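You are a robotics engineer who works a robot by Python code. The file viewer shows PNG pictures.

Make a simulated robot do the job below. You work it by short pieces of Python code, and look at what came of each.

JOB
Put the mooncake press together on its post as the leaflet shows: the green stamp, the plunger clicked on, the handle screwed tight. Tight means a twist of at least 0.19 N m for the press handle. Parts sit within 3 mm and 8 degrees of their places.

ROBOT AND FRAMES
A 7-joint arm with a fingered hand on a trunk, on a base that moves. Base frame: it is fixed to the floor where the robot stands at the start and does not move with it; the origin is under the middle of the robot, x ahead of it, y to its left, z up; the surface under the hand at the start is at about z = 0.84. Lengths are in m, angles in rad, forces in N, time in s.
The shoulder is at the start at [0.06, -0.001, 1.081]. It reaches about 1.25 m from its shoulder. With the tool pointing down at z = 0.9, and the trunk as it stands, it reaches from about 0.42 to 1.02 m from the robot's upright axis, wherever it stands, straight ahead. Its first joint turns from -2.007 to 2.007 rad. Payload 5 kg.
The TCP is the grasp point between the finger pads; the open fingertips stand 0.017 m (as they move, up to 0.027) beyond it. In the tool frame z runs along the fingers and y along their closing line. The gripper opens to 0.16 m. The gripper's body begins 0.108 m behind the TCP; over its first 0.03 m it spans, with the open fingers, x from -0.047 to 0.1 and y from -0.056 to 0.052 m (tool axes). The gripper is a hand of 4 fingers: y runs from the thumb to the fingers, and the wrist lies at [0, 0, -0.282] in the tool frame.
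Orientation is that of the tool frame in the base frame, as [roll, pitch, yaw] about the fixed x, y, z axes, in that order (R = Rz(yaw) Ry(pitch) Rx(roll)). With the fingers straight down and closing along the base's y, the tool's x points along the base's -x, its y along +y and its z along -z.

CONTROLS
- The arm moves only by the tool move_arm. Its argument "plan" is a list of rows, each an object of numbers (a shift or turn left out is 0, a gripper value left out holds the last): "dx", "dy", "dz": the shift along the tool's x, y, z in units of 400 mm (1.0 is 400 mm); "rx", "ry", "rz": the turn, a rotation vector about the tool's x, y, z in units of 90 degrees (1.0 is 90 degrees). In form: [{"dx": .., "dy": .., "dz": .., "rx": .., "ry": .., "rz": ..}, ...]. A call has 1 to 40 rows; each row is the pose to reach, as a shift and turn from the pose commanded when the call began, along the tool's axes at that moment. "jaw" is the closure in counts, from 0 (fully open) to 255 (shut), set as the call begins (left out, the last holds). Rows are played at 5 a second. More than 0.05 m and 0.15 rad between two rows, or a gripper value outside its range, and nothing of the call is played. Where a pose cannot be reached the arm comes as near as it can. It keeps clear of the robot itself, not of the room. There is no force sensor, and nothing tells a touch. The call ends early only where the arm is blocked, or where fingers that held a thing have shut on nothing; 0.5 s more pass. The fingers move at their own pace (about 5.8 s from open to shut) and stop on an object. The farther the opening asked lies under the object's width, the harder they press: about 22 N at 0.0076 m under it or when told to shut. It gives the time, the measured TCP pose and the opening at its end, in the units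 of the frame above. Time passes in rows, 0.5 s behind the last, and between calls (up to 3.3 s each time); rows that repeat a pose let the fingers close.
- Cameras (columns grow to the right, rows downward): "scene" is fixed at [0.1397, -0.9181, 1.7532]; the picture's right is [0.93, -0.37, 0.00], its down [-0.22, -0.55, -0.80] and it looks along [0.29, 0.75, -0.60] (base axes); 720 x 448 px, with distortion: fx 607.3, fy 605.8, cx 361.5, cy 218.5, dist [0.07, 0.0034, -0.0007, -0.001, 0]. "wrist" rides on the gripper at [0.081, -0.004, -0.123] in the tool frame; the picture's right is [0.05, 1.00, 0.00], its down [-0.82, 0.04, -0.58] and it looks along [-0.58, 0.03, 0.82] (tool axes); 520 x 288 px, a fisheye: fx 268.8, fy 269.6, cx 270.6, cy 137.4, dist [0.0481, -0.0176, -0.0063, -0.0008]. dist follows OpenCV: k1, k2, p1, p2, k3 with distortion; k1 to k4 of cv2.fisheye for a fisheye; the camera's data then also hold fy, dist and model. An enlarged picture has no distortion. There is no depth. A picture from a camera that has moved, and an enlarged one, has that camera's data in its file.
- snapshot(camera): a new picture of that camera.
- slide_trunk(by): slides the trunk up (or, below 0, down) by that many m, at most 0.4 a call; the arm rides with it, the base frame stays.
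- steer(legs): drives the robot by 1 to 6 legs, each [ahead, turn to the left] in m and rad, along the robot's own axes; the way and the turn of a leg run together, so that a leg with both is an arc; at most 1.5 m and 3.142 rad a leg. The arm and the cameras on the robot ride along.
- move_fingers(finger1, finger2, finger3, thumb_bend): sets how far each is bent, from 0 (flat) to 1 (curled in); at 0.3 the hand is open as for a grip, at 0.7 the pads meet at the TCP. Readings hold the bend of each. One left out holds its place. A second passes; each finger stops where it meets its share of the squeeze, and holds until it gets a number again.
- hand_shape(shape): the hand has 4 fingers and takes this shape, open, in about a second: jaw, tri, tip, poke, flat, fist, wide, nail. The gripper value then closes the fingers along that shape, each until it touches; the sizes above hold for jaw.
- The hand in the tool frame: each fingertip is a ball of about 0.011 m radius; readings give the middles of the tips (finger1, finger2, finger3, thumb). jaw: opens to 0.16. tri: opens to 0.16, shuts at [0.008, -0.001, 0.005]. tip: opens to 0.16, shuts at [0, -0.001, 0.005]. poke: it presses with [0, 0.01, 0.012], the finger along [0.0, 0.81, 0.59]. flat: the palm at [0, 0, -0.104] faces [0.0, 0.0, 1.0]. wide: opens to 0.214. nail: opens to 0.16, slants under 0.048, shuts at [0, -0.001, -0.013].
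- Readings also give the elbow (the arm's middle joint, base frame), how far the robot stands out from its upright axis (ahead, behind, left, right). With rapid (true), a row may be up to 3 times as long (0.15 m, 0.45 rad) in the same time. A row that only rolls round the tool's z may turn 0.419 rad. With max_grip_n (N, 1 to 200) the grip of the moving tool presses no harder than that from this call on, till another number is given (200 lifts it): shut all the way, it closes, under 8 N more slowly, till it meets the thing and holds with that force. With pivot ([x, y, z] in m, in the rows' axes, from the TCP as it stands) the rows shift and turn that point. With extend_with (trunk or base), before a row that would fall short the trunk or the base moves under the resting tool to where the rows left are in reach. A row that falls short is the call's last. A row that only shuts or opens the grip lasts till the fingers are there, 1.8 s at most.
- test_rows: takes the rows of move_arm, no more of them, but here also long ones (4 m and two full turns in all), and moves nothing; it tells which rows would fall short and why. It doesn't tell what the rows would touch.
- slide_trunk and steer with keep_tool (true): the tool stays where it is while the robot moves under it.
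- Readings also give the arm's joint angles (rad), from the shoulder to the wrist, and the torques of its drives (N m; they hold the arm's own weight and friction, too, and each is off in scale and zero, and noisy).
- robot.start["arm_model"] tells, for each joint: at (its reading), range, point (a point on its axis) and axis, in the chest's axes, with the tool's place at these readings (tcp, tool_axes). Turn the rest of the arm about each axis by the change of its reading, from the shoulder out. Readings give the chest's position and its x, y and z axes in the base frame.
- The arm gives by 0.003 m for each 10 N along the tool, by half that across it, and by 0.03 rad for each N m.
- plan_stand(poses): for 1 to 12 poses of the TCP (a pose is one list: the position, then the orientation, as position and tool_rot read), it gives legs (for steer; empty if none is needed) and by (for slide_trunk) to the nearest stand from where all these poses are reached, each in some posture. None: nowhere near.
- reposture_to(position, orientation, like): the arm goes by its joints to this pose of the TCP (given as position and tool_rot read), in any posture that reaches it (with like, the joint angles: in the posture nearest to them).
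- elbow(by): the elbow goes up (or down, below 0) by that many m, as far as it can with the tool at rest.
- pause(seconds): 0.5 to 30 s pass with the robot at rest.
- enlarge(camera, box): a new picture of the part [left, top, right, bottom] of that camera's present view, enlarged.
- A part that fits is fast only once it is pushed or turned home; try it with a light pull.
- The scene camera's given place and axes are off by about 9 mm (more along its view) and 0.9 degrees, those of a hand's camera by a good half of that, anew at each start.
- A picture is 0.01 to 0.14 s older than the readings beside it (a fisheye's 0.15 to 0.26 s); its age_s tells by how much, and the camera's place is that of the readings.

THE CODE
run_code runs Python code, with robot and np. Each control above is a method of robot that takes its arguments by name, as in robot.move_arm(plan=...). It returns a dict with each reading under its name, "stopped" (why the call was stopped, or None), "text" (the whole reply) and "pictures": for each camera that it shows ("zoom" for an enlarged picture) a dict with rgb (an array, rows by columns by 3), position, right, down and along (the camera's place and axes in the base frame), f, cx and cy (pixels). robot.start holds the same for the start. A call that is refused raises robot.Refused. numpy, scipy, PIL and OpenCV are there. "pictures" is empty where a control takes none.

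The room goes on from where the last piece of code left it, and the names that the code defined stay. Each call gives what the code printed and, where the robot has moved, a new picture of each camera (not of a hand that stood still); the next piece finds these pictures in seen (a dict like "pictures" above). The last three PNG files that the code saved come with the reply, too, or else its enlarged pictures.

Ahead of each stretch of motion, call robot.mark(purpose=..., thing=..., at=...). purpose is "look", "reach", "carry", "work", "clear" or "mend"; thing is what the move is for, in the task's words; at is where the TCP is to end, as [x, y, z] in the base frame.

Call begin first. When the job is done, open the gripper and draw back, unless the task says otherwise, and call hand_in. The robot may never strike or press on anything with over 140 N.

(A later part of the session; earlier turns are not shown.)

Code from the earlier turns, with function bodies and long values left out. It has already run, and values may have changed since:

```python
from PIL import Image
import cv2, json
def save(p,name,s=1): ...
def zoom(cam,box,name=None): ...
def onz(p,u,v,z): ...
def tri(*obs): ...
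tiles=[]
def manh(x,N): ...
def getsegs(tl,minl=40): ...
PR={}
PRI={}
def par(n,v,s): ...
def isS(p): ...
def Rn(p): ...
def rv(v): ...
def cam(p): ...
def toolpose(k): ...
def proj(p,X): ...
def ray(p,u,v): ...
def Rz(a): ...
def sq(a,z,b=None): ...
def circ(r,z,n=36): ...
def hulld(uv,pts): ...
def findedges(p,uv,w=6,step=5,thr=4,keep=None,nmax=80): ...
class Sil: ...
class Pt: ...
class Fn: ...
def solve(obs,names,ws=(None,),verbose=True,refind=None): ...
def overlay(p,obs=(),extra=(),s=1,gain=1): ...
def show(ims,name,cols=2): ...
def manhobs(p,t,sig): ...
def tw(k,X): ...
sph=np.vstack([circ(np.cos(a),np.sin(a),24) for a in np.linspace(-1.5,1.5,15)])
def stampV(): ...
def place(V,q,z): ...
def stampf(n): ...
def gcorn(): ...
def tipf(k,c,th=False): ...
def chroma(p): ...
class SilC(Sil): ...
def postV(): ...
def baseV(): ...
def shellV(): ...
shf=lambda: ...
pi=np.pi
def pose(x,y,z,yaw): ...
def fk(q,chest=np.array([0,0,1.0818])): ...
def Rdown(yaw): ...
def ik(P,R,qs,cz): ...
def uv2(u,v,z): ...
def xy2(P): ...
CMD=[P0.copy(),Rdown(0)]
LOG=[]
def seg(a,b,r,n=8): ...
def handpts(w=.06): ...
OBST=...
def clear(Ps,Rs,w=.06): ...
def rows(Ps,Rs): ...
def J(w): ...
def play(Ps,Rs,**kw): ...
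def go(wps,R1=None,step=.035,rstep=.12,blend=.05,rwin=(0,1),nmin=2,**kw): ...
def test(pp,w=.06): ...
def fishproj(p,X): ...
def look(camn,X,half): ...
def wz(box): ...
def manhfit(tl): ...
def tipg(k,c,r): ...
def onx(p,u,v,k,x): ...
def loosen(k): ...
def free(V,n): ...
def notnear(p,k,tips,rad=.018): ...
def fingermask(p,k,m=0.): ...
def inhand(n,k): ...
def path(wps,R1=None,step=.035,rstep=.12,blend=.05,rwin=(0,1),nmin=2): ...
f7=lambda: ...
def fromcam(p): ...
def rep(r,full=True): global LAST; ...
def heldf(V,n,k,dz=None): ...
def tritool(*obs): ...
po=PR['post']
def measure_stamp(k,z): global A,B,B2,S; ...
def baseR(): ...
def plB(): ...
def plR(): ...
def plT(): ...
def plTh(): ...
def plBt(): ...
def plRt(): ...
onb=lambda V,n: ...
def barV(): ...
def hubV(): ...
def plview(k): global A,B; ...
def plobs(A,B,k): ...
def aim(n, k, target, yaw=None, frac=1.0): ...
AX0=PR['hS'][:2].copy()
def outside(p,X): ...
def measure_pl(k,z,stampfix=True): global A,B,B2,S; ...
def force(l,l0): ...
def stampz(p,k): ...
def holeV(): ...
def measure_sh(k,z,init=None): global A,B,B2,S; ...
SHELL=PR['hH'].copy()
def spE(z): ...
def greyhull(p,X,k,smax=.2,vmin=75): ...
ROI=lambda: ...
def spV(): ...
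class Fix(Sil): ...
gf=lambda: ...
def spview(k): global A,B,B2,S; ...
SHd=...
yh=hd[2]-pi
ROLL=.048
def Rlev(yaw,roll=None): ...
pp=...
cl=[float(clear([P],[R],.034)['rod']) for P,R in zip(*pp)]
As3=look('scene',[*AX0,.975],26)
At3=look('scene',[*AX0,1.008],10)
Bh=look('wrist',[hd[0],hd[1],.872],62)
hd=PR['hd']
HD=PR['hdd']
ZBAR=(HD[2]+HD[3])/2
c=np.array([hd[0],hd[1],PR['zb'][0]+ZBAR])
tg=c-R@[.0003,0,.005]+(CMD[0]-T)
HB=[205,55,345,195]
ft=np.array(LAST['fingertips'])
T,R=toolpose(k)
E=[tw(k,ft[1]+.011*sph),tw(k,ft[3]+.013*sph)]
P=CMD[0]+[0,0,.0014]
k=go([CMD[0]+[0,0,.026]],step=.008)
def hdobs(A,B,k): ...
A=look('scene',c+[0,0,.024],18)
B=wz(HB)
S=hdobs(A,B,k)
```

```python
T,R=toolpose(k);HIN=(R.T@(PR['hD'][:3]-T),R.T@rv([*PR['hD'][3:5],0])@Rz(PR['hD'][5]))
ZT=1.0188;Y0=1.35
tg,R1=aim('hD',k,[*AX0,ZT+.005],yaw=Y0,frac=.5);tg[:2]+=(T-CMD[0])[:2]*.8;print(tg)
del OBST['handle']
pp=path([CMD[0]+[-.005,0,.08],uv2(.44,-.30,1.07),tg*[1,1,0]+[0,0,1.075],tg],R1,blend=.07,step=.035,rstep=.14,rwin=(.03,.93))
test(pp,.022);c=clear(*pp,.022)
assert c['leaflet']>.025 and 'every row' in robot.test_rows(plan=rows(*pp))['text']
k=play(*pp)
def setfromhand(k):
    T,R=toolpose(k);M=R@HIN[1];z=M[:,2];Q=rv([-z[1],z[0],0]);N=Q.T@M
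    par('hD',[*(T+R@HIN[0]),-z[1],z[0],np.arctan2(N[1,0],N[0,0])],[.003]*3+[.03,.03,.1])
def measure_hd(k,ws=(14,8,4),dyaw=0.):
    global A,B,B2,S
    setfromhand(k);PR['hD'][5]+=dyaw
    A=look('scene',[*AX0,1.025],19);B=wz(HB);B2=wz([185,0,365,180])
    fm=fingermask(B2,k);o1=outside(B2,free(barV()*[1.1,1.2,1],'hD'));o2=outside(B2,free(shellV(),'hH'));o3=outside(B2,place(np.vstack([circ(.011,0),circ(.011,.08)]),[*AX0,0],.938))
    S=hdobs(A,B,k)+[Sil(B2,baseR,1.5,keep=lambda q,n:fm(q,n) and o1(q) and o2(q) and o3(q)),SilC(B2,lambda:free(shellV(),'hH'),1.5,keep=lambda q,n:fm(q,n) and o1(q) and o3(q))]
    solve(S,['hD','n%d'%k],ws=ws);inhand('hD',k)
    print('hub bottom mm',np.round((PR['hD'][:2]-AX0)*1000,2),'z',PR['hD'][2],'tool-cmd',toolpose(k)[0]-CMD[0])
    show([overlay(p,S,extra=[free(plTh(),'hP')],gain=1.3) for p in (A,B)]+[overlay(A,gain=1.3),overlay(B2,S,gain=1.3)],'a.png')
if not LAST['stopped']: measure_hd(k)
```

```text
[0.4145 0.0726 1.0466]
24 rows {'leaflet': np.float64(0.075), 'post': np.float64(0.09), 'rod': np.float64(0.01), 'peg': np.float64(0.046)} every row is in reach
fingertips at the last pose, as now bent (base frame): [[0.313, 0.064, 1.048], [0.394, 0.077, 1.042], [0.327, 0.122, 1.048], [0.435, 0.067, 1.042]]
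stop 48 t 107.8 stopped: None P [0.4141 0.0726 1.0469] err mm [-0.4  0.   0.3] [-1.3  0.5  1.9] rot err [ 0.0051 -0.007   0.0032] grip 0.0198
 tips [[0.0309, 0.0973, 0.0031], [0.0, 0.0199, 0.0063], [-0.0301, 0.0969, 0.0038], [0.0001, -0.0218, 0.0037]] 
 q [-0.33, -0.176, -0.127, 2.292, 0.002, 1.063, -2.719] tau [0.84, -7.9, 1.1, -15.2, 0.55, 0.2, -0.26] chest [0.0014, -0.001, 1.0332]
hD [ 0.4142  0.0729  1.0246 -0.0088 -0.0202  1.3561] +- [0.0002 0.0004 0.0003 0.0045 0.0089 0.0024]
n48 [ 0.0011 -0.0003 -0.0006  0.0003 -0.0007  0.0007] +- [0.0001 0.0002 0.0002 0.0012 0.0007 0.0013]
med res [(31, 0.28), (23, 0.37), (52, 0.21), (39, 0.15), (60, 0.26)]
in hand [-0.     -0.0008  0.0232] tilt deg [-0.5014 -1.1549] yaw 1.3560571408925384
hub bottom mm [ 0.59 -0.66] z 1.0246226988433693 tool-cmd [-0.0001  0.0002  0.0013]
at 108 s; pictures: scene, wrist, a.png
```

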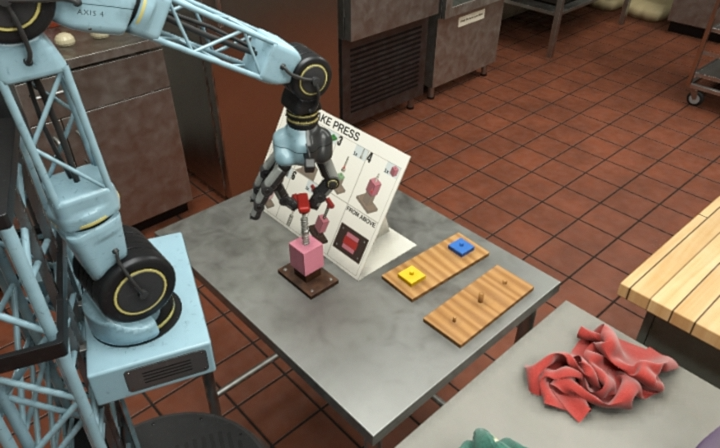

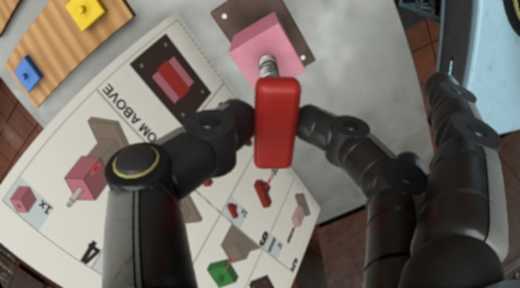

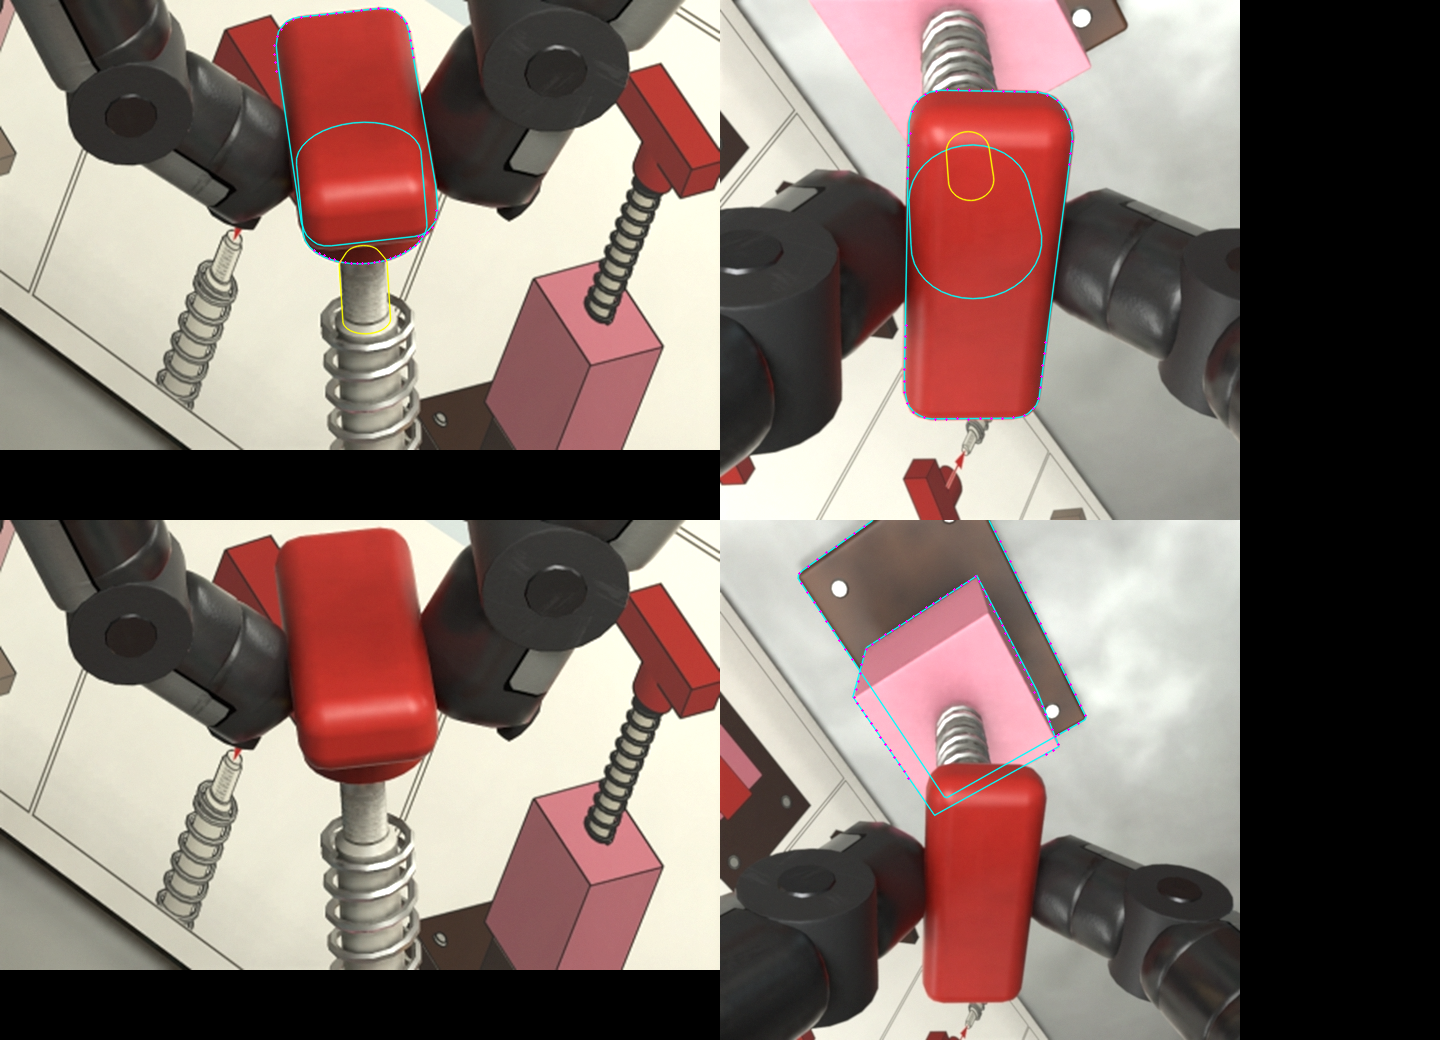

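```python
T,R=toolpose(k);HIN=(R.T@(PR['hD'][:3]-T),R.T@rv([*PR['hD'][3:5],0])@Rz(PR['hD'][5]))
L0=LOG[-1];AXT=AX0+[0,.0001]
tg,R1=aim('hD',k,[*AXT,ZT-.005],frac=.8);print(tg-CMD[0])
k=go([tg+[0,0,.008],tg],R1,step=.003,blend=.002,rwin=(0,.4));print('force',force(LOG[-1],L0))
measure_hd(k)
```

```text
[-0.0002  0.0006 -0.0108]
stop 49 t 109.5 stopped: None P [0.4134 0.0728 1.0367] err mm [-0.9 -0.3  1. ] [ 0.2 -0.5  1. ] rot err [ 0.004  -0.006   0.0012] grip 0.0198
 tips [[0.0309, 0.0973, 0.0031], [0.0, 0.0199, 0.0063], [-0.0301, 0.0969, 0.0038], [0.0001, -0.0218, 0.0037]] 
 q [-0.33, -0.155, -0.134, 2.3, 0.014, 1.049, -2.733] tau [0.68, -9.2, 1.58, -15.22, 0.48, 0.21, -0.22] chest [0.0015, -0.0011, 1.0332]
force [ 0.2466 -0.0167 -1.3252]
hD [ 0.4138  0.0734  1.0134 -0.0068 -0.0074  1.3541] +- [0.0002 0.0004 0.0003 0.0054 0.0084 0.0025]
n49 [-0.0001  0.0004  0.      0.0003 -0.0006  0.001 ] +- [0.0001 0.0002 0.0002 0.0012 0.0008 0.0013]
med res [(31, 0.28), (23, 0.22), (52, 0.22), (39, 0.27), (60, 0.36)]
in hand [ 0.0001 -0.0008  0.0233] tilt deg [-0.3904 -0.4214] yaw 1.3540764400554015
hub bottom mm [ 0.21 -0.22] z 1.0134459841832806 tool-cmd [ 0.     -0.0001  0.001 ]
at 110 s; pictures: scene, wrist, a.png
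```

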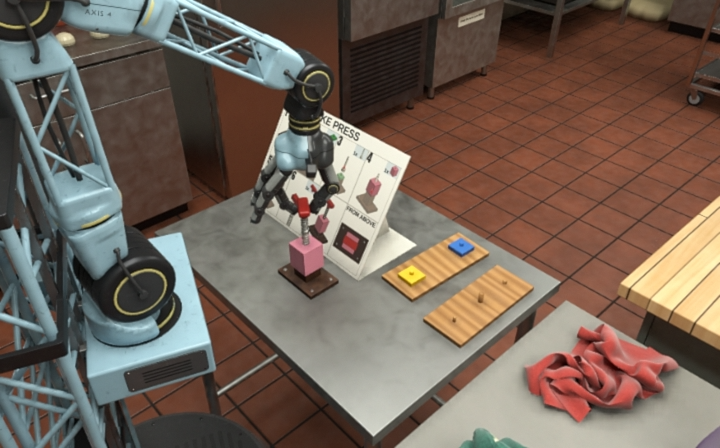

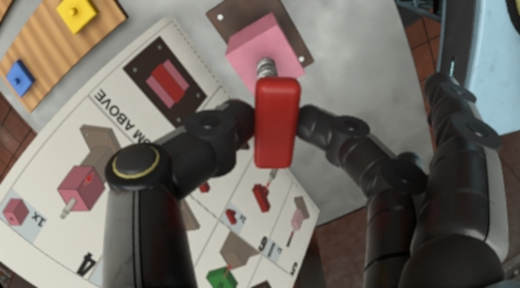

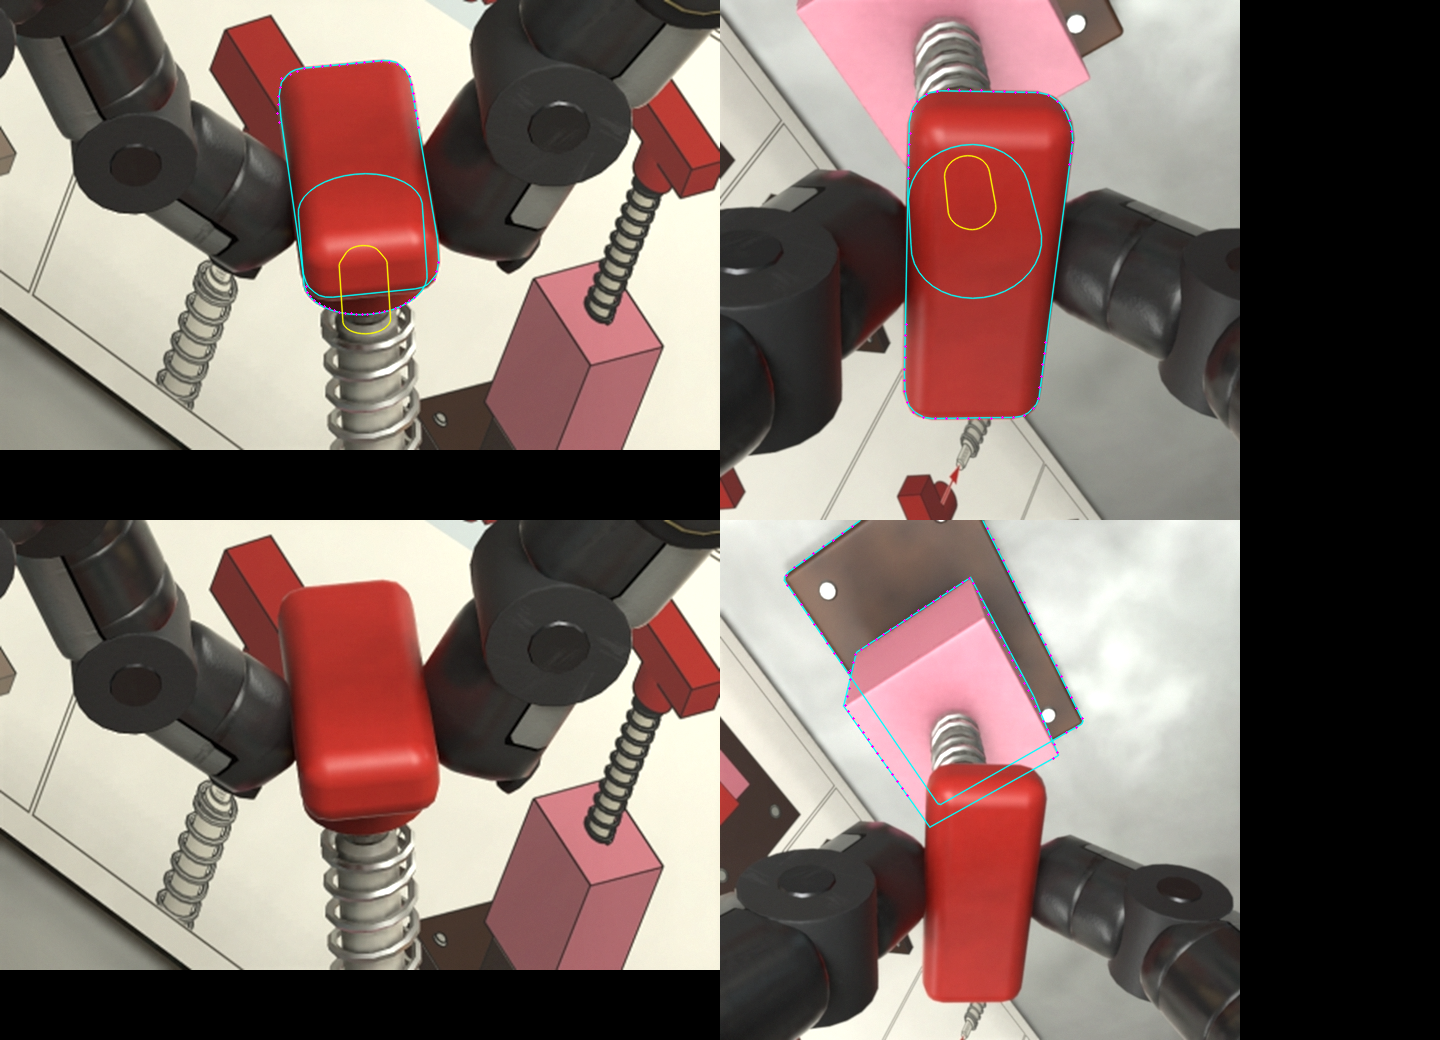

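```python
L0={'joint torques':(np.array(LOG[-1]['joint torques'])+LOG[-2]['joint torques'])/2}
k=go([CMD[0]+[-.0001,.0002,-.0058]],step=.0025);print('force',force(LOG[-1],L0))
measure_hd(k)
```

```text
stop 50 t 110.6 stopped: None P [0.4147 0.0721 1.0327] err mm [ 0.5 -1.2  2.8] [ 0.4 -0.5  4.5] rot err [ 0.004  -0.006   0.0022] grip 0.0206
 tips [[0.0309, 0.0973, 0.0031], [0.0, 0.0199, 0.0063], [-0.0301, 0.0969, 0.0038], [0.0001, -0.0218, 0.0037]] 
 q [-0.33, -0.15, -0.134, 2.304, 0.014, 1.038, -2.735] tau [0.23, -6.76, 1.4, -12.59, 0.61, 0.14, -0.23] chest [0.0013, -0.0012, 1.0333]
force [ 0.3244 -0.6283  5.9754]
hD [ 0.4138  0.0727  1.011  -0.0135 -0.0001  1.3551] +- [0.0002 0.0004 0.0003 0.0057 0.0089 0.0025]
n50 [-0.0001 -0.0001 -0.0011  0.0023  0.0005  0.0003] +- [0.0001 0.0002 0.0002 0.0012 0.0008 0.0013]
med res [(28, 0.41), (23, 0.17), (51, 0.14), (39, 0.77), (58, 0.72)]
in hand [ 0.0004 -0.0007  0.0223] tilt deg [-0.776  -0.0046] yaw 1.3550790813750602
hub bottom mm [ 0.26 -0.92] z 1.0110053320947212 tool-cmd [ 0.0003 -0.0006  0.0034]
at 111 s; pictures: scene, wrist, a.png
```

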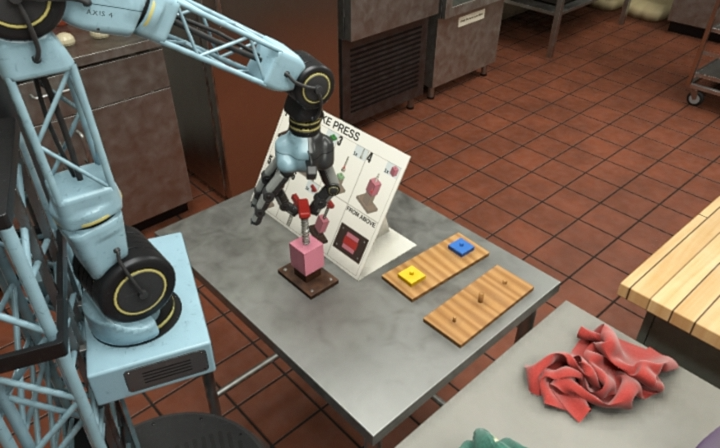

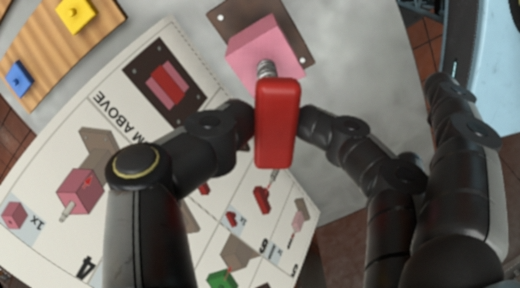

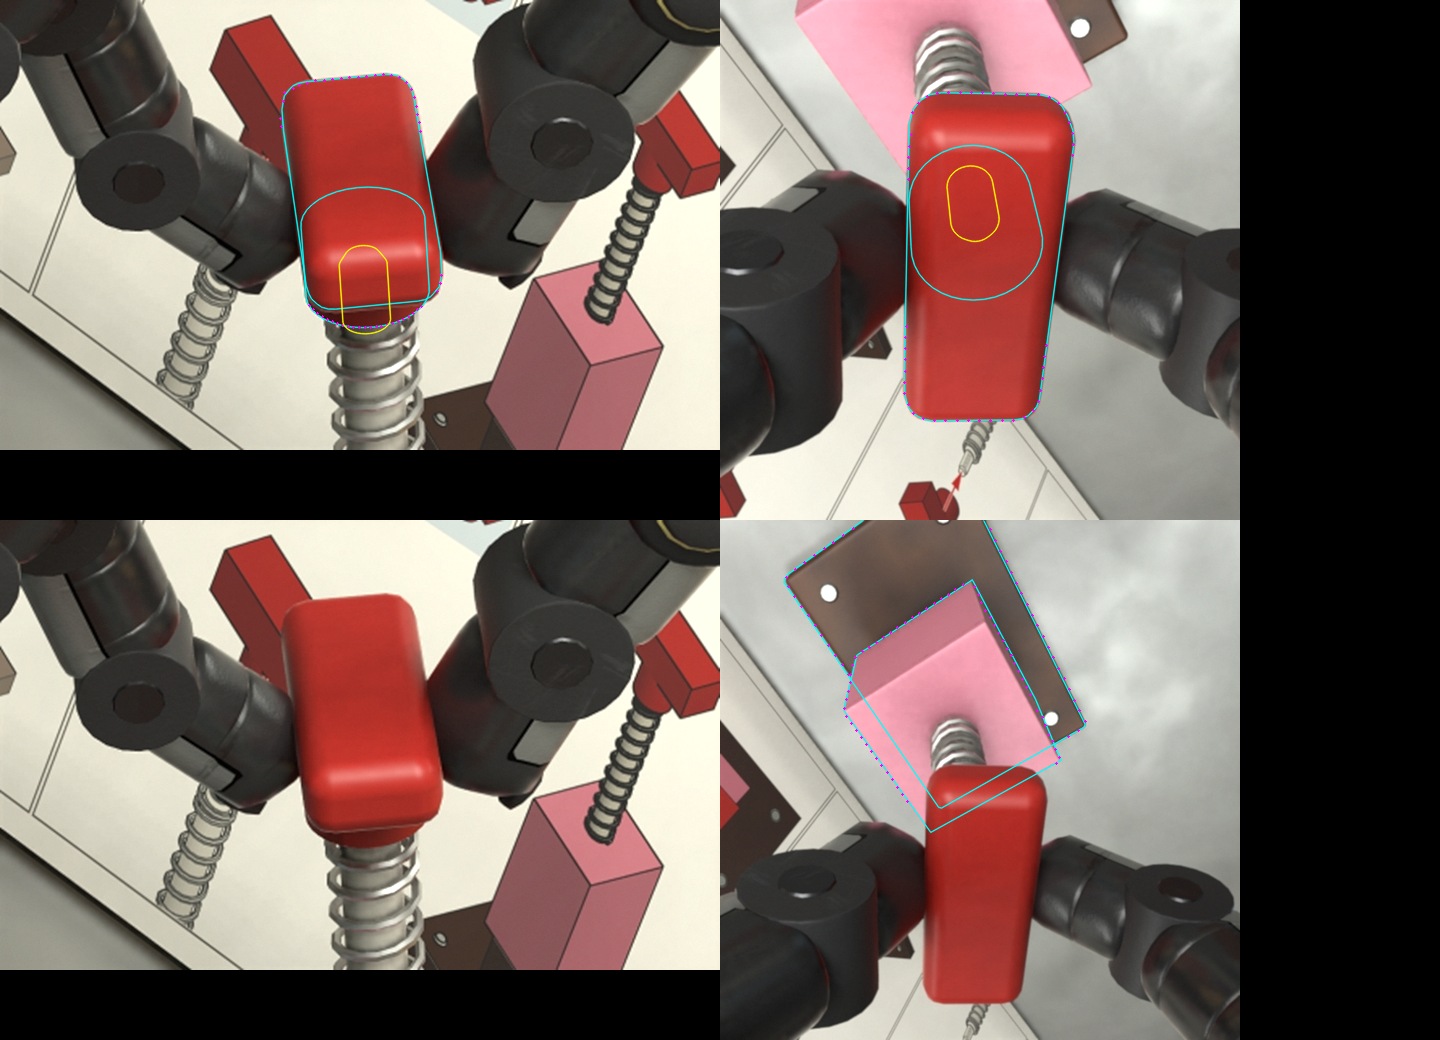

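```python
CEN=np.array([*(AX0+[0,.0001]),0])
def spinpath(dyaw,dz,rstep=.145,dxy=(0,0)):
    for n in range(1,41):
        kk=np.arange(n)+.5;v=np.minimum(np.minimum(1,kk/1.5),np.sin(np.minimum(1,(n-kk)/3)*pi/2)**2);u=np.cumsum(v)/v.sum()
        if np.diff(np.r_[0,u]).max()*abs(dyaw)<=rstep: break
    return [CEN+Rz(a*dyaw)@(CMD[0]-CEN)+a*np.array([*dxy,dz]) for a in u],[Rz(a*dyaw)@CMD[1] for a in u]
TURN=0.;HIST=[(0,PR['hD'][2],PR['hD'][5])]
robot.mark(purpose='work',thing='handle',at=[*map(float,AX0),1.027])
pp=spinpath(-pi,-.0007);test(pp,.022)
assert clear(*pp,.022)['leaflet']>.015 and 'every row' in robot.test_rows(plan=rows(*pp))['text']
k=play(*pp);TURN+=pi;print('force',force(LOG[-1],L0))
measure_hd(k);HIST.append((TURN,PR['hD'][2],PR['hD'][5]));print(np.array(HIST))
```

```text
24 rows {'leaflet': np.float64(0.048), 'post': np.float64(0.072), 'rod': np.float64(0.001), 'peg': np.float64(0.294)} every row is in reach
fingertips at the last pose, as now bent (base frame): [[0.514, 0.082, 1.033], [0.433, 0.069, 1.025], [0.5, 0.023, 1.033], [0.392, 0.078, 1.024]]
stop 51 t 115.7 stopped: None P [0.4137 0.0716 1.0316] err mm [ 0.8 -2.5  2.4] [-1.3  0.   3.3] rot err [ 0.0033 -0.0028  0.0036] grip 0.0194
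 tips [[0.0304, 0.0946, 0.0048], [0.0, 0.0199, 0.0063], [-0.03, 0.0957, 0.0038], [0.0001, -0.0218, 0.0037]] 
 q [-0.178, -0.22, 0.047, 2.368, -0.026, 0.93, 0.456] tau [0.11, -4.44, 1.22, -12.25, 0.81, 0.09, -0.26] chest [0.0015, -0.0013, 1.0331]
force [-1.0161 -1.1633  9.2943]
hD [ 0.4133  0.0734  1.0099 -0.0074  0.0006 -1.7727] +- [0.0002 0.0002 0.0002 0.0043 0.0109 0.0025]
n51 [ 0.0006  0.0003  0.0005  0.0004 -0.0017  0.0041] +- [0.0001 0.0002 0.0003 0.0012 0.0008 0.0014]
med res [(30, 0.69), (18, 0.19), (51, 0.15), (41, 0.48), (59, 0.99)]
in hand [-0.0008 -0.0004  0.0232] tilt deg [-0.4258  0.0342] yaw -1.772688747675335
hub bottom mm [-0.28 -0.21] z 1.0099092758073307 tool-cmd [-0.0007  0.0003  0.0039]
[[ 0.      1.011   1.3551]
 [ 3.1416  1.0099 -1.7727]]
at 116 s; pictures: scene, wrist, a.png
```

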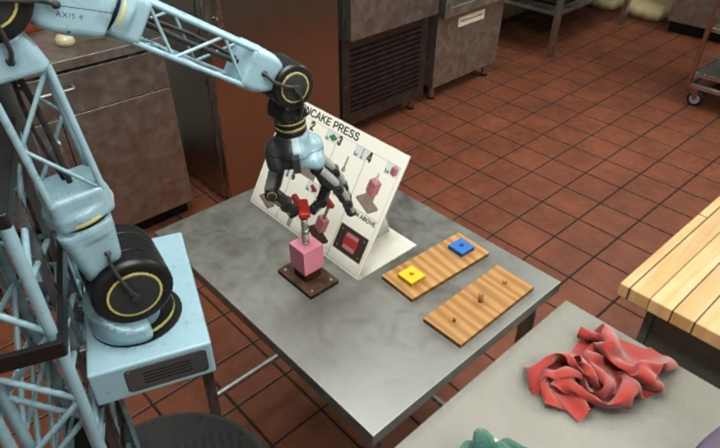

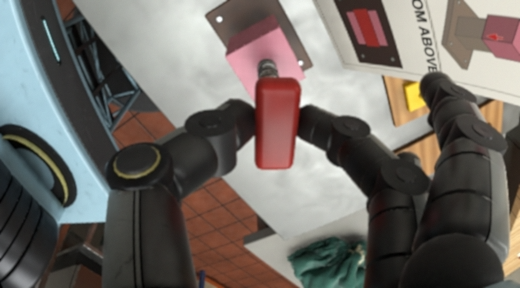

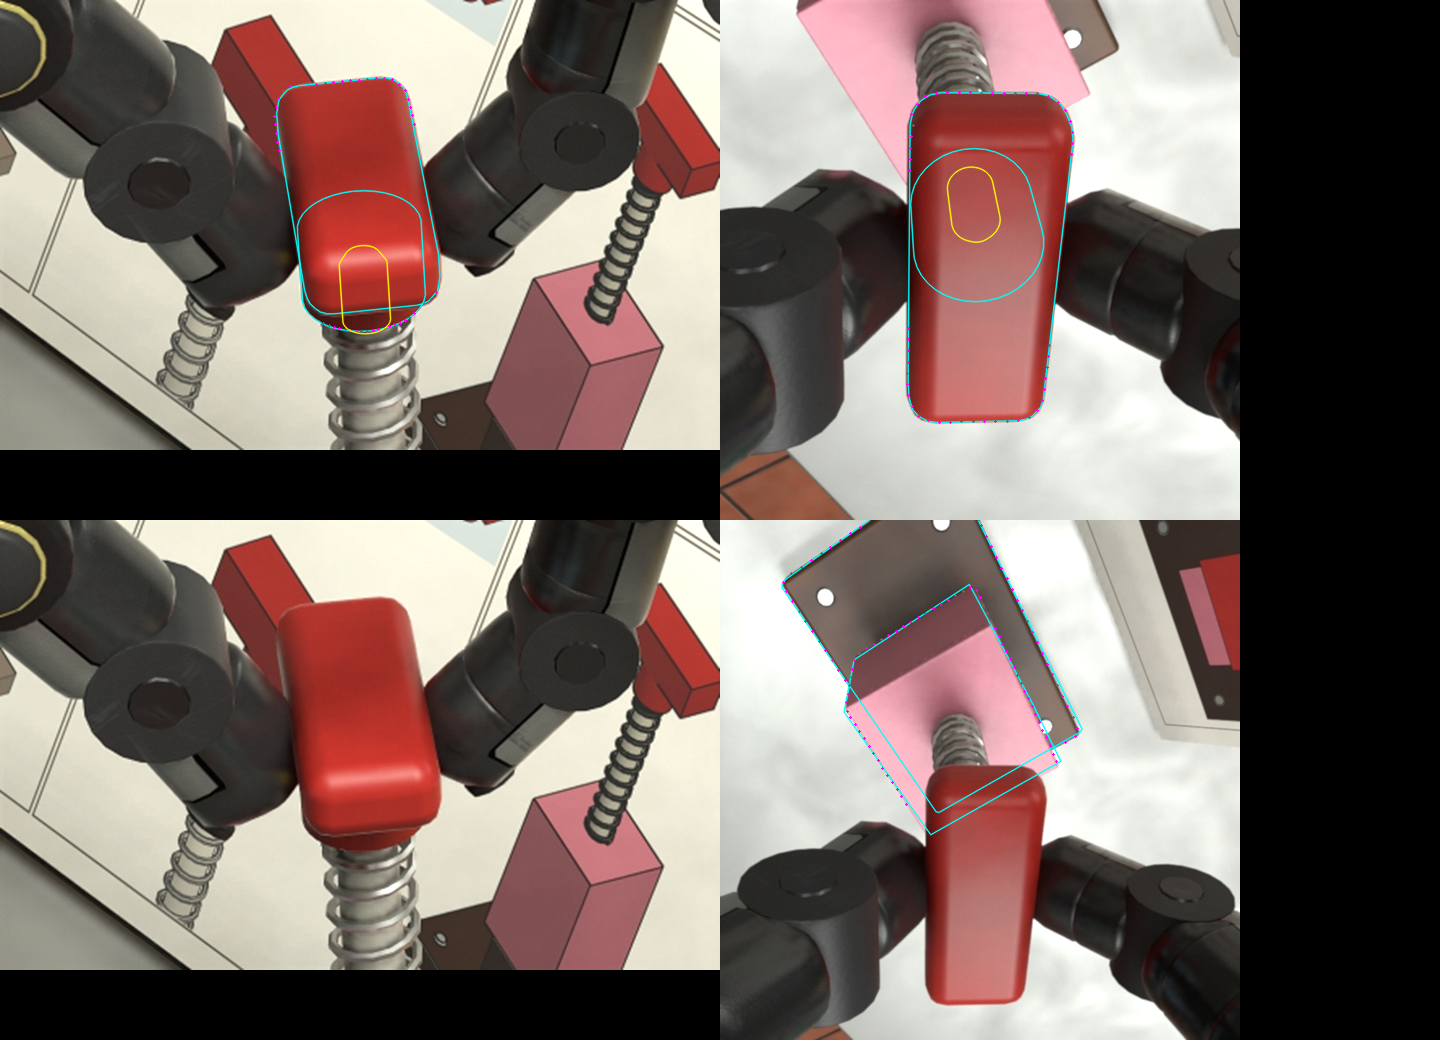

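```python
L7=zoom('scene',[278,194,366,249]);
im=Image.fromarray(L7['rgb'].astype(np.uint8)).crop((210,0,510,450)).resize((900,1350),Image.LANCZOS);im.save('a.png')
t=tiles[4];Image.fromarray(t['rgb'].astype(np.uint8)).crop((190,135,300,300)).resize((880,1320),Image.LANCZOS).save('b.png')
```

```text
at 116 s; pictures: a.png, b.png
```

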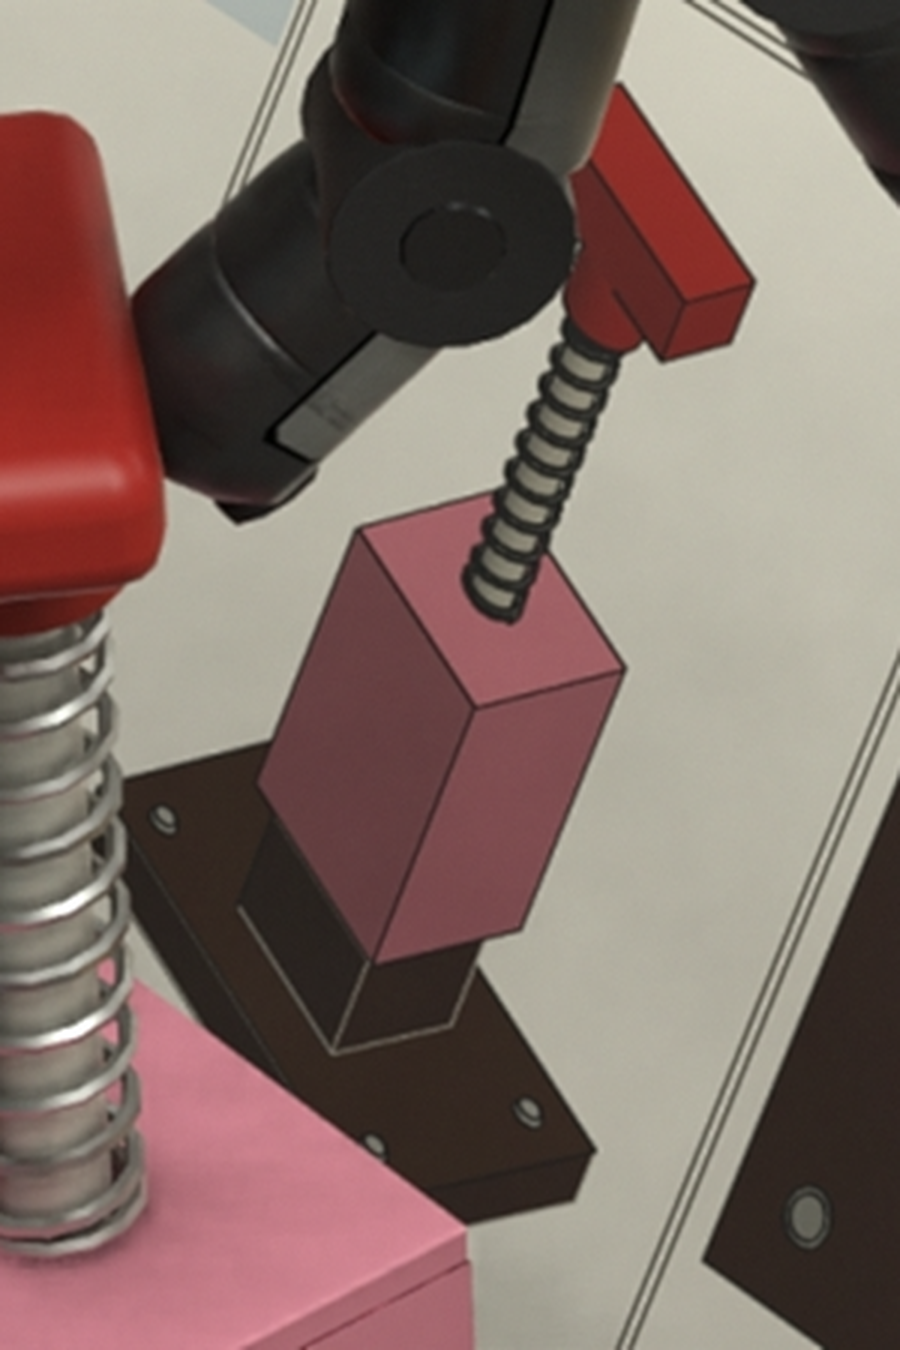

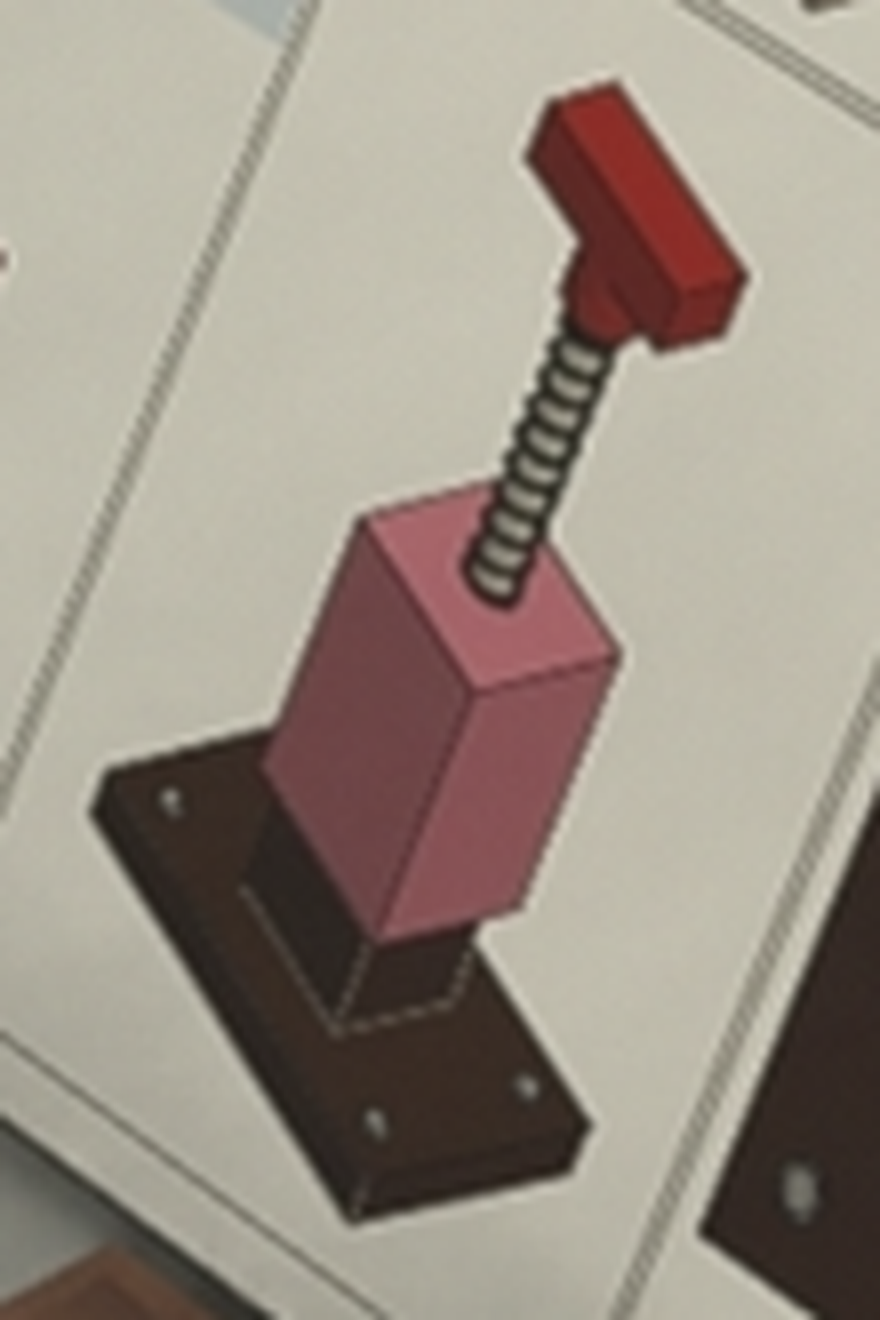

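```python
nL=uv2(.2637,0,-.1513);nL/=np.linalg.norm(nL);oL=uv2(.4902,-.161,.839)
def onL(u,v):
    o,d=ray(L7,210+u/3,v/3);return o+d*((oL-o)@nL)/(d@nL)
mid=lambda a,b:(onL(*a)+onL(*b))/2
st_=mid((358,530),(625,667));sb=mid((258,782),(523,928));pb=mid((238,907),(453,1025));bt=mid((621,84),(686,304))
sc=.0615/np.linalg.norm(st_-sb);sc2=(.9383-.8509)/np.linalg.norm(st_-pb)
print(sc,sc2,'bar top',.9383+np.linalg.norm(bt-st_)*np.array([sc,sc2]),'bar thick',np.linalg.norm(onL(686,304)-onL(664,361))*sc)
```

```text
2.2209024305909963 2.1943829480939714 bar top [1.0346 1.0334] bar thick 0.013351566878882315
at 116 s; pictures: none, as the robot has not moved
```

```python
PRI['hH']=(SHELL.copy(),np.array([.0005,.0005,.0002,.005,.005,.05]))
def measure_hd(k,ws=(14,8,4),init=None,img=True):
    global A,B,B2,A2,S
    setfromhand(k)
    if init is not None: par('hD',init,[.003]*3+[.03,.03,.1])
    PRI['hD'][0][:2]=AX0;PRI['hD'][0][3:5]=0;PRI['hD'][1][3:5]=.006
    A=look('scene',[*AX0,1.025],19);B=wz(HB);B2=wz([185,0,365,180]);A2=zoom('scene',[267,232,347,282])
    fm=fingermask(B2,k);o1=outside(B2,free(barV()*[1.1,1.2,1],'hD'));o2=outside(B2,free(shellV()*[1.05,1.05,1],'hH'));col=place(np.vstack([circ(.011,0),circ(.011,.08)]),[*AX0,0],.938);o3=outside(B2,col);o4=outside(A2,col)
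    S=hdobs(A,B,k)+[Sil(B2,baseR,1.5,keep=lambda q,n:fm(q,n) and o1(q) and o2(q) and o3(q)),SilC(B2,lambda:free(shellV(),'hH'),1.5,keep=lambda q,n:fm(q,n) and o1(q) and o3(q)),SilC(A2,lambda:free(shellV(),'hH'),1.5,keep=lambda q,n:o4(q))]
    solve(S,['hD','hH','n%d'%k],ws=ws,verbose=False);inhand('hD',k);T,R=toolpose(k);M=R@HIN[1]
    lag=(PR['hD'][5]-np.arctan2(M[1,0],M[0,0])+pi/2)%pi-pi/2
    print('hub mm',np.round((PR['hD'][:2]-AX0)*1000,2),'z %.5f'%PR['hD'][2],'tool-cmd',T-CMD[0],'lag deg %.2f'%np.degrees(lag),'\n shell mm',np.round((PR['hH'][:3]-SHELL[:3])*1000,2),'tilt',np.degrees(PR['hH'][3:5]),'yaw deg %.2f'%np.degrees(PR['hH'][5]-po[2]))
    if img: show([overlay(p,S,gain=1.3) for p in (A,B,A2,B2)],'a.png')
pp=spinpath(-2.46,-.0003);test(pp,.022)
assert clear(*pp,.022)['leaflet']>.015 and 'every row' in robot.test_rows(plan=rows(*pp))['text']
k=play(*pp);TURN+=2.46;print('force',force(LOG[-1],L0))
measure_hd(k);HIST.append((TURN,PR['hD'][2],PR['hD'][5]));print(np.array(HIST))
```

```text
20 rows {'leaflet': np.float64(0.056), 'post': np.float64(0.072), 'rod': np.float64(0.001), 'peg': np.float64(0.292)} every row is in reach
fingertips at the last pose, as now bent (base frame): [[0.343, 0.005, 1.031], [0.396, 0.064, 1.025], [0.316, 0.058, 1.032], [0.433, 0.083, 1.024]]
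stop 52 t 119.8 stopped: None P [0.4136 0.0718 1.0314] err mm [-0.7 -2.   2.5] [ 0.4 -1.   5. ] rot err [ 0.0033 -0.0039  0.0026] grip 0.0195
 tips [[0.0304, 0.0946, 0.0048], [0.0, 0.0199, 0.0063], [-0.03, 0.0957, 0.0038], [0.0001, -0.0218, 0.0037]] 
 q [0.15, -0.152, 0.332, 2.3, 0.04, 1.045, 2.833] tau [1.11, -6.28, 0.37, -13.05, 0.28, 0.02, -0.27] chest [0.0013, -0.0012, 1.033]
force [-0.5657  1.2835  6.067 ]
in hand [-0.0002 -0.0003  0.0228] tilt deg [-0.0115  0.0651] yaw 2.0526160133598457
hub mm [0.31 0.07] z 1.00913 tool-cmd [0.0007 0.     0.0029] lag deg 0.78 
 shell mm [ 0.42  0.23 -0.02] tilt [-0.7383  0.5231] yaw deg -2.64
[[ 0.      1.011   1.3551]
 [ 3.1416  1.0099 -1.7727]
 [ 5.6016  1.0091  2.0526]]
at 120 s; pictures: scene, wrist, a.png
```

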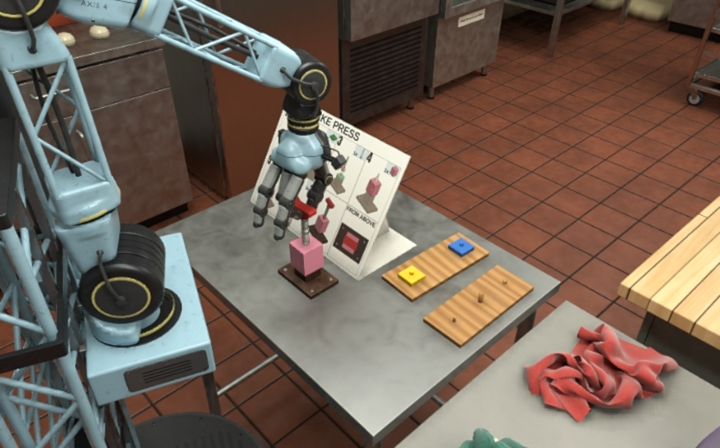

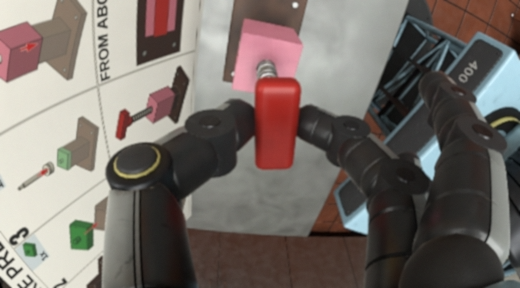

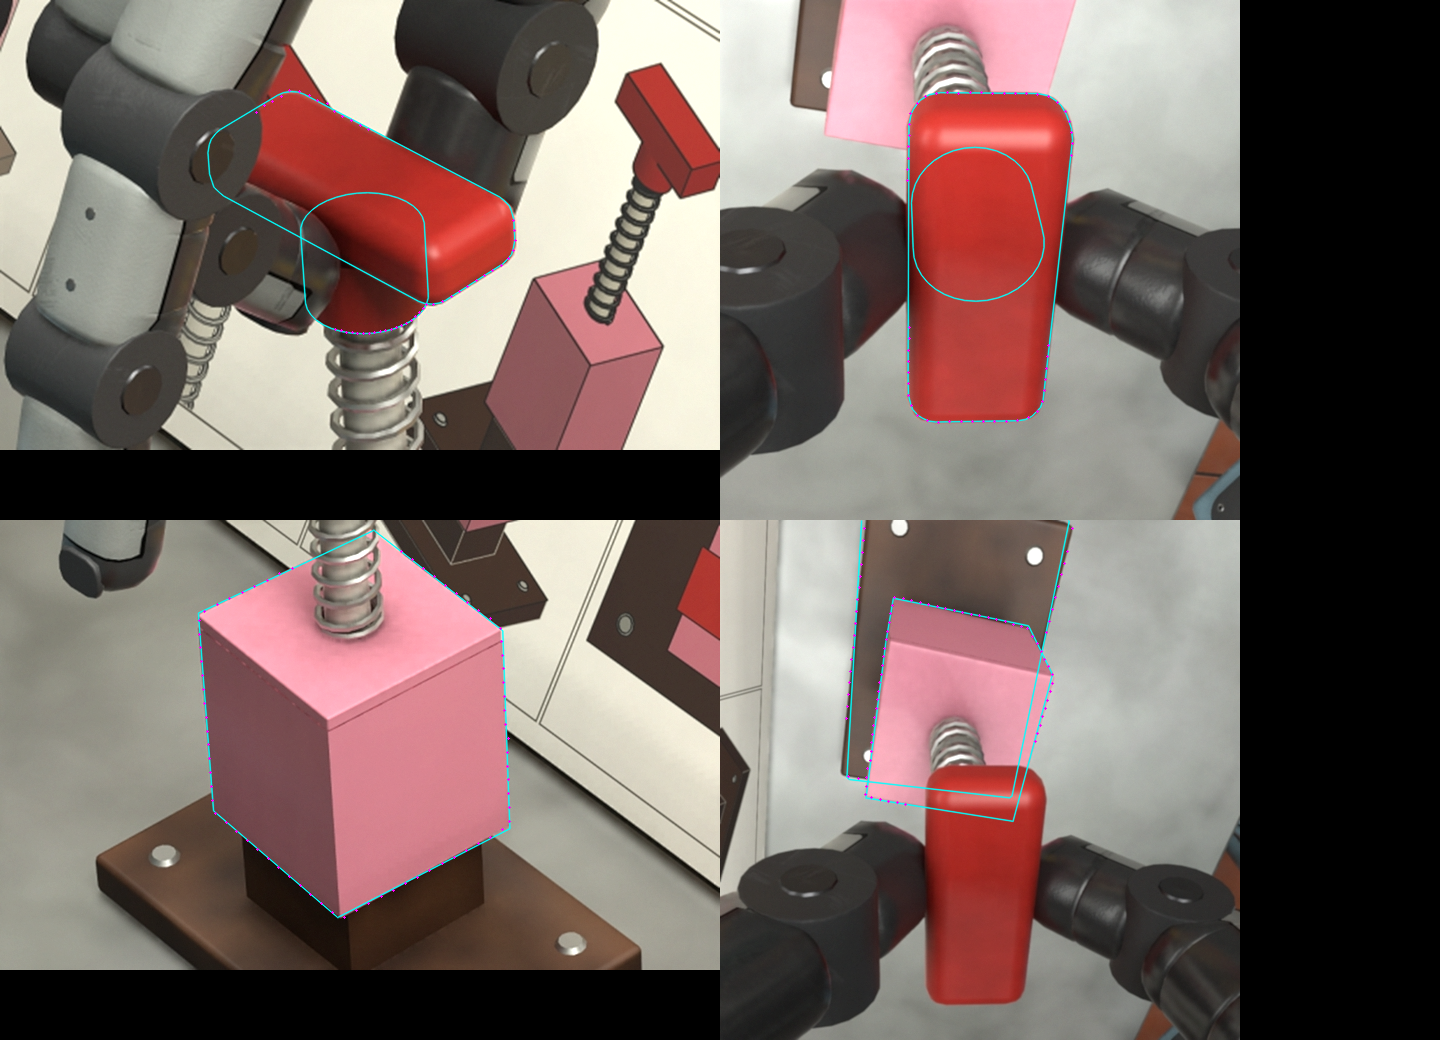

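```python
k=play(*spinpath(-.12,.001));TURN+=.12
BAR=PR['hD'].copy();BAR[5]-=.12
k=play([CMD[0]],[CMD[1]],jaw=J(.036))
measure_hd(k,init=BAR);BAR=PR['hD'].copy();HIST.append((TURN,BAR[2],BAR[5]));print(BAR)
YAW=Y0-TURN
ERR=rv([.0035,-.0045,.003])   # steady offset between my tracked command and the true pose
def Rup(yaw): return ERR.T@Rdown(yaw)
def rewind(y1,z1,up=.024):
    # rise clear of the bar and stand upright; roll back; come down
    P1=np.array([CEN[0],CEN[1],CMD[0][2]+up]);a,b=path([P1],Rup(YAW),step=.012,nmin=3)
    n=int(np.ceil(abs(y1-YAW)/.40))+2;kk=np.arange(n)+.5;v=np.minimum(1,np.minimum(kk/2,(n-kk)/2));u=np.cumsum(v)/v.sum()
    Ps=a+[P1]*n;Rs=b+[Rup(YAW)@Rz(-t*(y1-YAW)) for t in u]
    for t in (.25,.65,.92,1): Ps.append(P1+t*np.array([0,0,z1-P1[2]]));Rs.append(Rs[-1])
    return Ps,Rs
for y1 in (1.6,1.7,1.8,BAR[5]):
    pp=rewind(y1,BAR[2]+ZBAR+.004);print(y1);test(pp,.036)
```

```text
stop 53 t 120.3 stopped: None P [0.4136 0.0717 1.0314] err mm [-0.7 -2.   1.5] [-0.1 -1.6  5. ] rot err [ 0.0025 -0.0065  0.0006] grip 0.0195
 tips [[0.0304, 0.0946, 0.0048], [0.0, 0.0199, 0.0063], [-0.03, 0.0957, 0.0038], [0.0001, -0.0218, 0.0037]] 
 q [0.164, -0.154, 0.34, 2.3, 0.049, 1.045, 2.944] tau [1.08, -6.68, 0.66, -13.05, 0.47, -0.02, -0.25] chest [0.0013, -0.0012, 1.0331]
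stop 54 t 121.9 stopped: None P [0.4134 0.0719 1.0303] err mm [-0.9 -1.8  0.4] [-0.3 -1.   0.4] rot err [ 0.0025 -0.0065 -0.0014] grip 0.0361
 tips [[0.0302, 0.1237, -0.0141], [0.0007, 0.0283, 0.0061], [-0.0296, 0.1243, -0.0152], [0.0002, -0.0311, 0.0035]] 
 q [0.164, -0.15, 0.34, 2.304, 0.049, 1.042, 2.946] tau [0.43, -8.15, 0.37, -15.15, 0.26, 0.26, -0.23] chest [0.0015, -0.0012, 1.0331]
in hand [-0.      0.0001  0.0209] tilt deg [-0.2499 -0.0605] yaw 1.930148326529692
hub mm [ 0.14 -0.09] z 1.00901 tool-cmd [ 0.0007  0.0002 -0.0001] lag deg 0.99 
 shell mm [0.46 0.17 0.18] tilt [-0.4694  0.2942] yaw deg -1.67
[ 0.4137  0.0735  1.009  -0.0044 -0.0011  1.9301]
1.6
24 rows {'leaflet': np.float64(0.056), 'post': np.float64(0.08), 'rod': np.float64(0.01), 'peg': np.float64(0.3)} would fall short: row 12, 13, 14, 15, 16, 17, 18, 19, 20, 21, 22, 23, 24 (row 12: the arm would meet the robot's body; short by 0.0 m and 2.932 rad; another posture of the arm reaches the last pose; with extend_with the robot looks for a place from which the rows are in reach)
fingertips at the last pose, as now bent (base frame): [[0.29, 0.04, 1.05], [0.385, 0.073, 1.029], [0.289, 0.1, 1.05], [0.444, 0.074, 1.031]]
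1.7
25 rows {'leaflet': np.float64(0.054), 'post': np.float64(0.08), 'rod': np.float64(0.01), 'peg': np.float64(0.301)} would fall short: row 13, 14, 15, 16, 17, 18, 19, 20, 21, 22, 23, 24, 25 (row 13: the arm would meet the robot's body; short by 0.0 m and 2.705 rad; another posture of the arm reaches the last pose; with extend_with the robot looks for a place from which the rows are in reach)
fingertips at the last pose, as now bent (base frame): [[0.294, 0.028, 1.05], [0.386, 0.07, 1.029], [0.287, 0.087, 1.05], [0.444, 0.077, 1.031]]
1.8
25 rows {'leaflet': np.float64(0.054), 'post': np.float64(0.08), 'rod': np.float64(0.01), 'peg': np.float64(0.3)} would fall short: row 13, 14, 15, 16, 17, 18, 19, 20 (row 13: the arm would meet the robot's body; short by 0.0 m and 2.653 rad; another posture of the arm reaches the last pose; with extend_with the robot looks for a place from which the rows are in reach)
fingertips at the last pose, as now bent (base frame): [[0.299, 0.016, 1.05], [0.386, 0.067, 1.029], [0.286, 0.075, 1.05], [0.444, 0.08, 1.031]]
1.930148326529692
25 rows {'leaflet': np.float64(0.055), 'post': np.float64(0.08), 'rod': np.float64(0.01), 'peg': np.float64(0.3)} would fall short: row 12, 13, 14, 15, 16, 17, 18, 19, 20 (row 12: the arm would meet the robot's body; short by 0.0 m and 2.967 rad; another posture of the arm reaches the last pose; with extend_with the robot looks for a place from which the rows are in reach)
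fingertips at the last pose, as now bent (base frame): [[0.308, 0.002, 1.05], [0.387, 0.064, 1.029], [0.287, 0.058, 1.05], [0.442, 0.084, 1.031]]
at 122 s; pictures: scene, wrist, a.png
```

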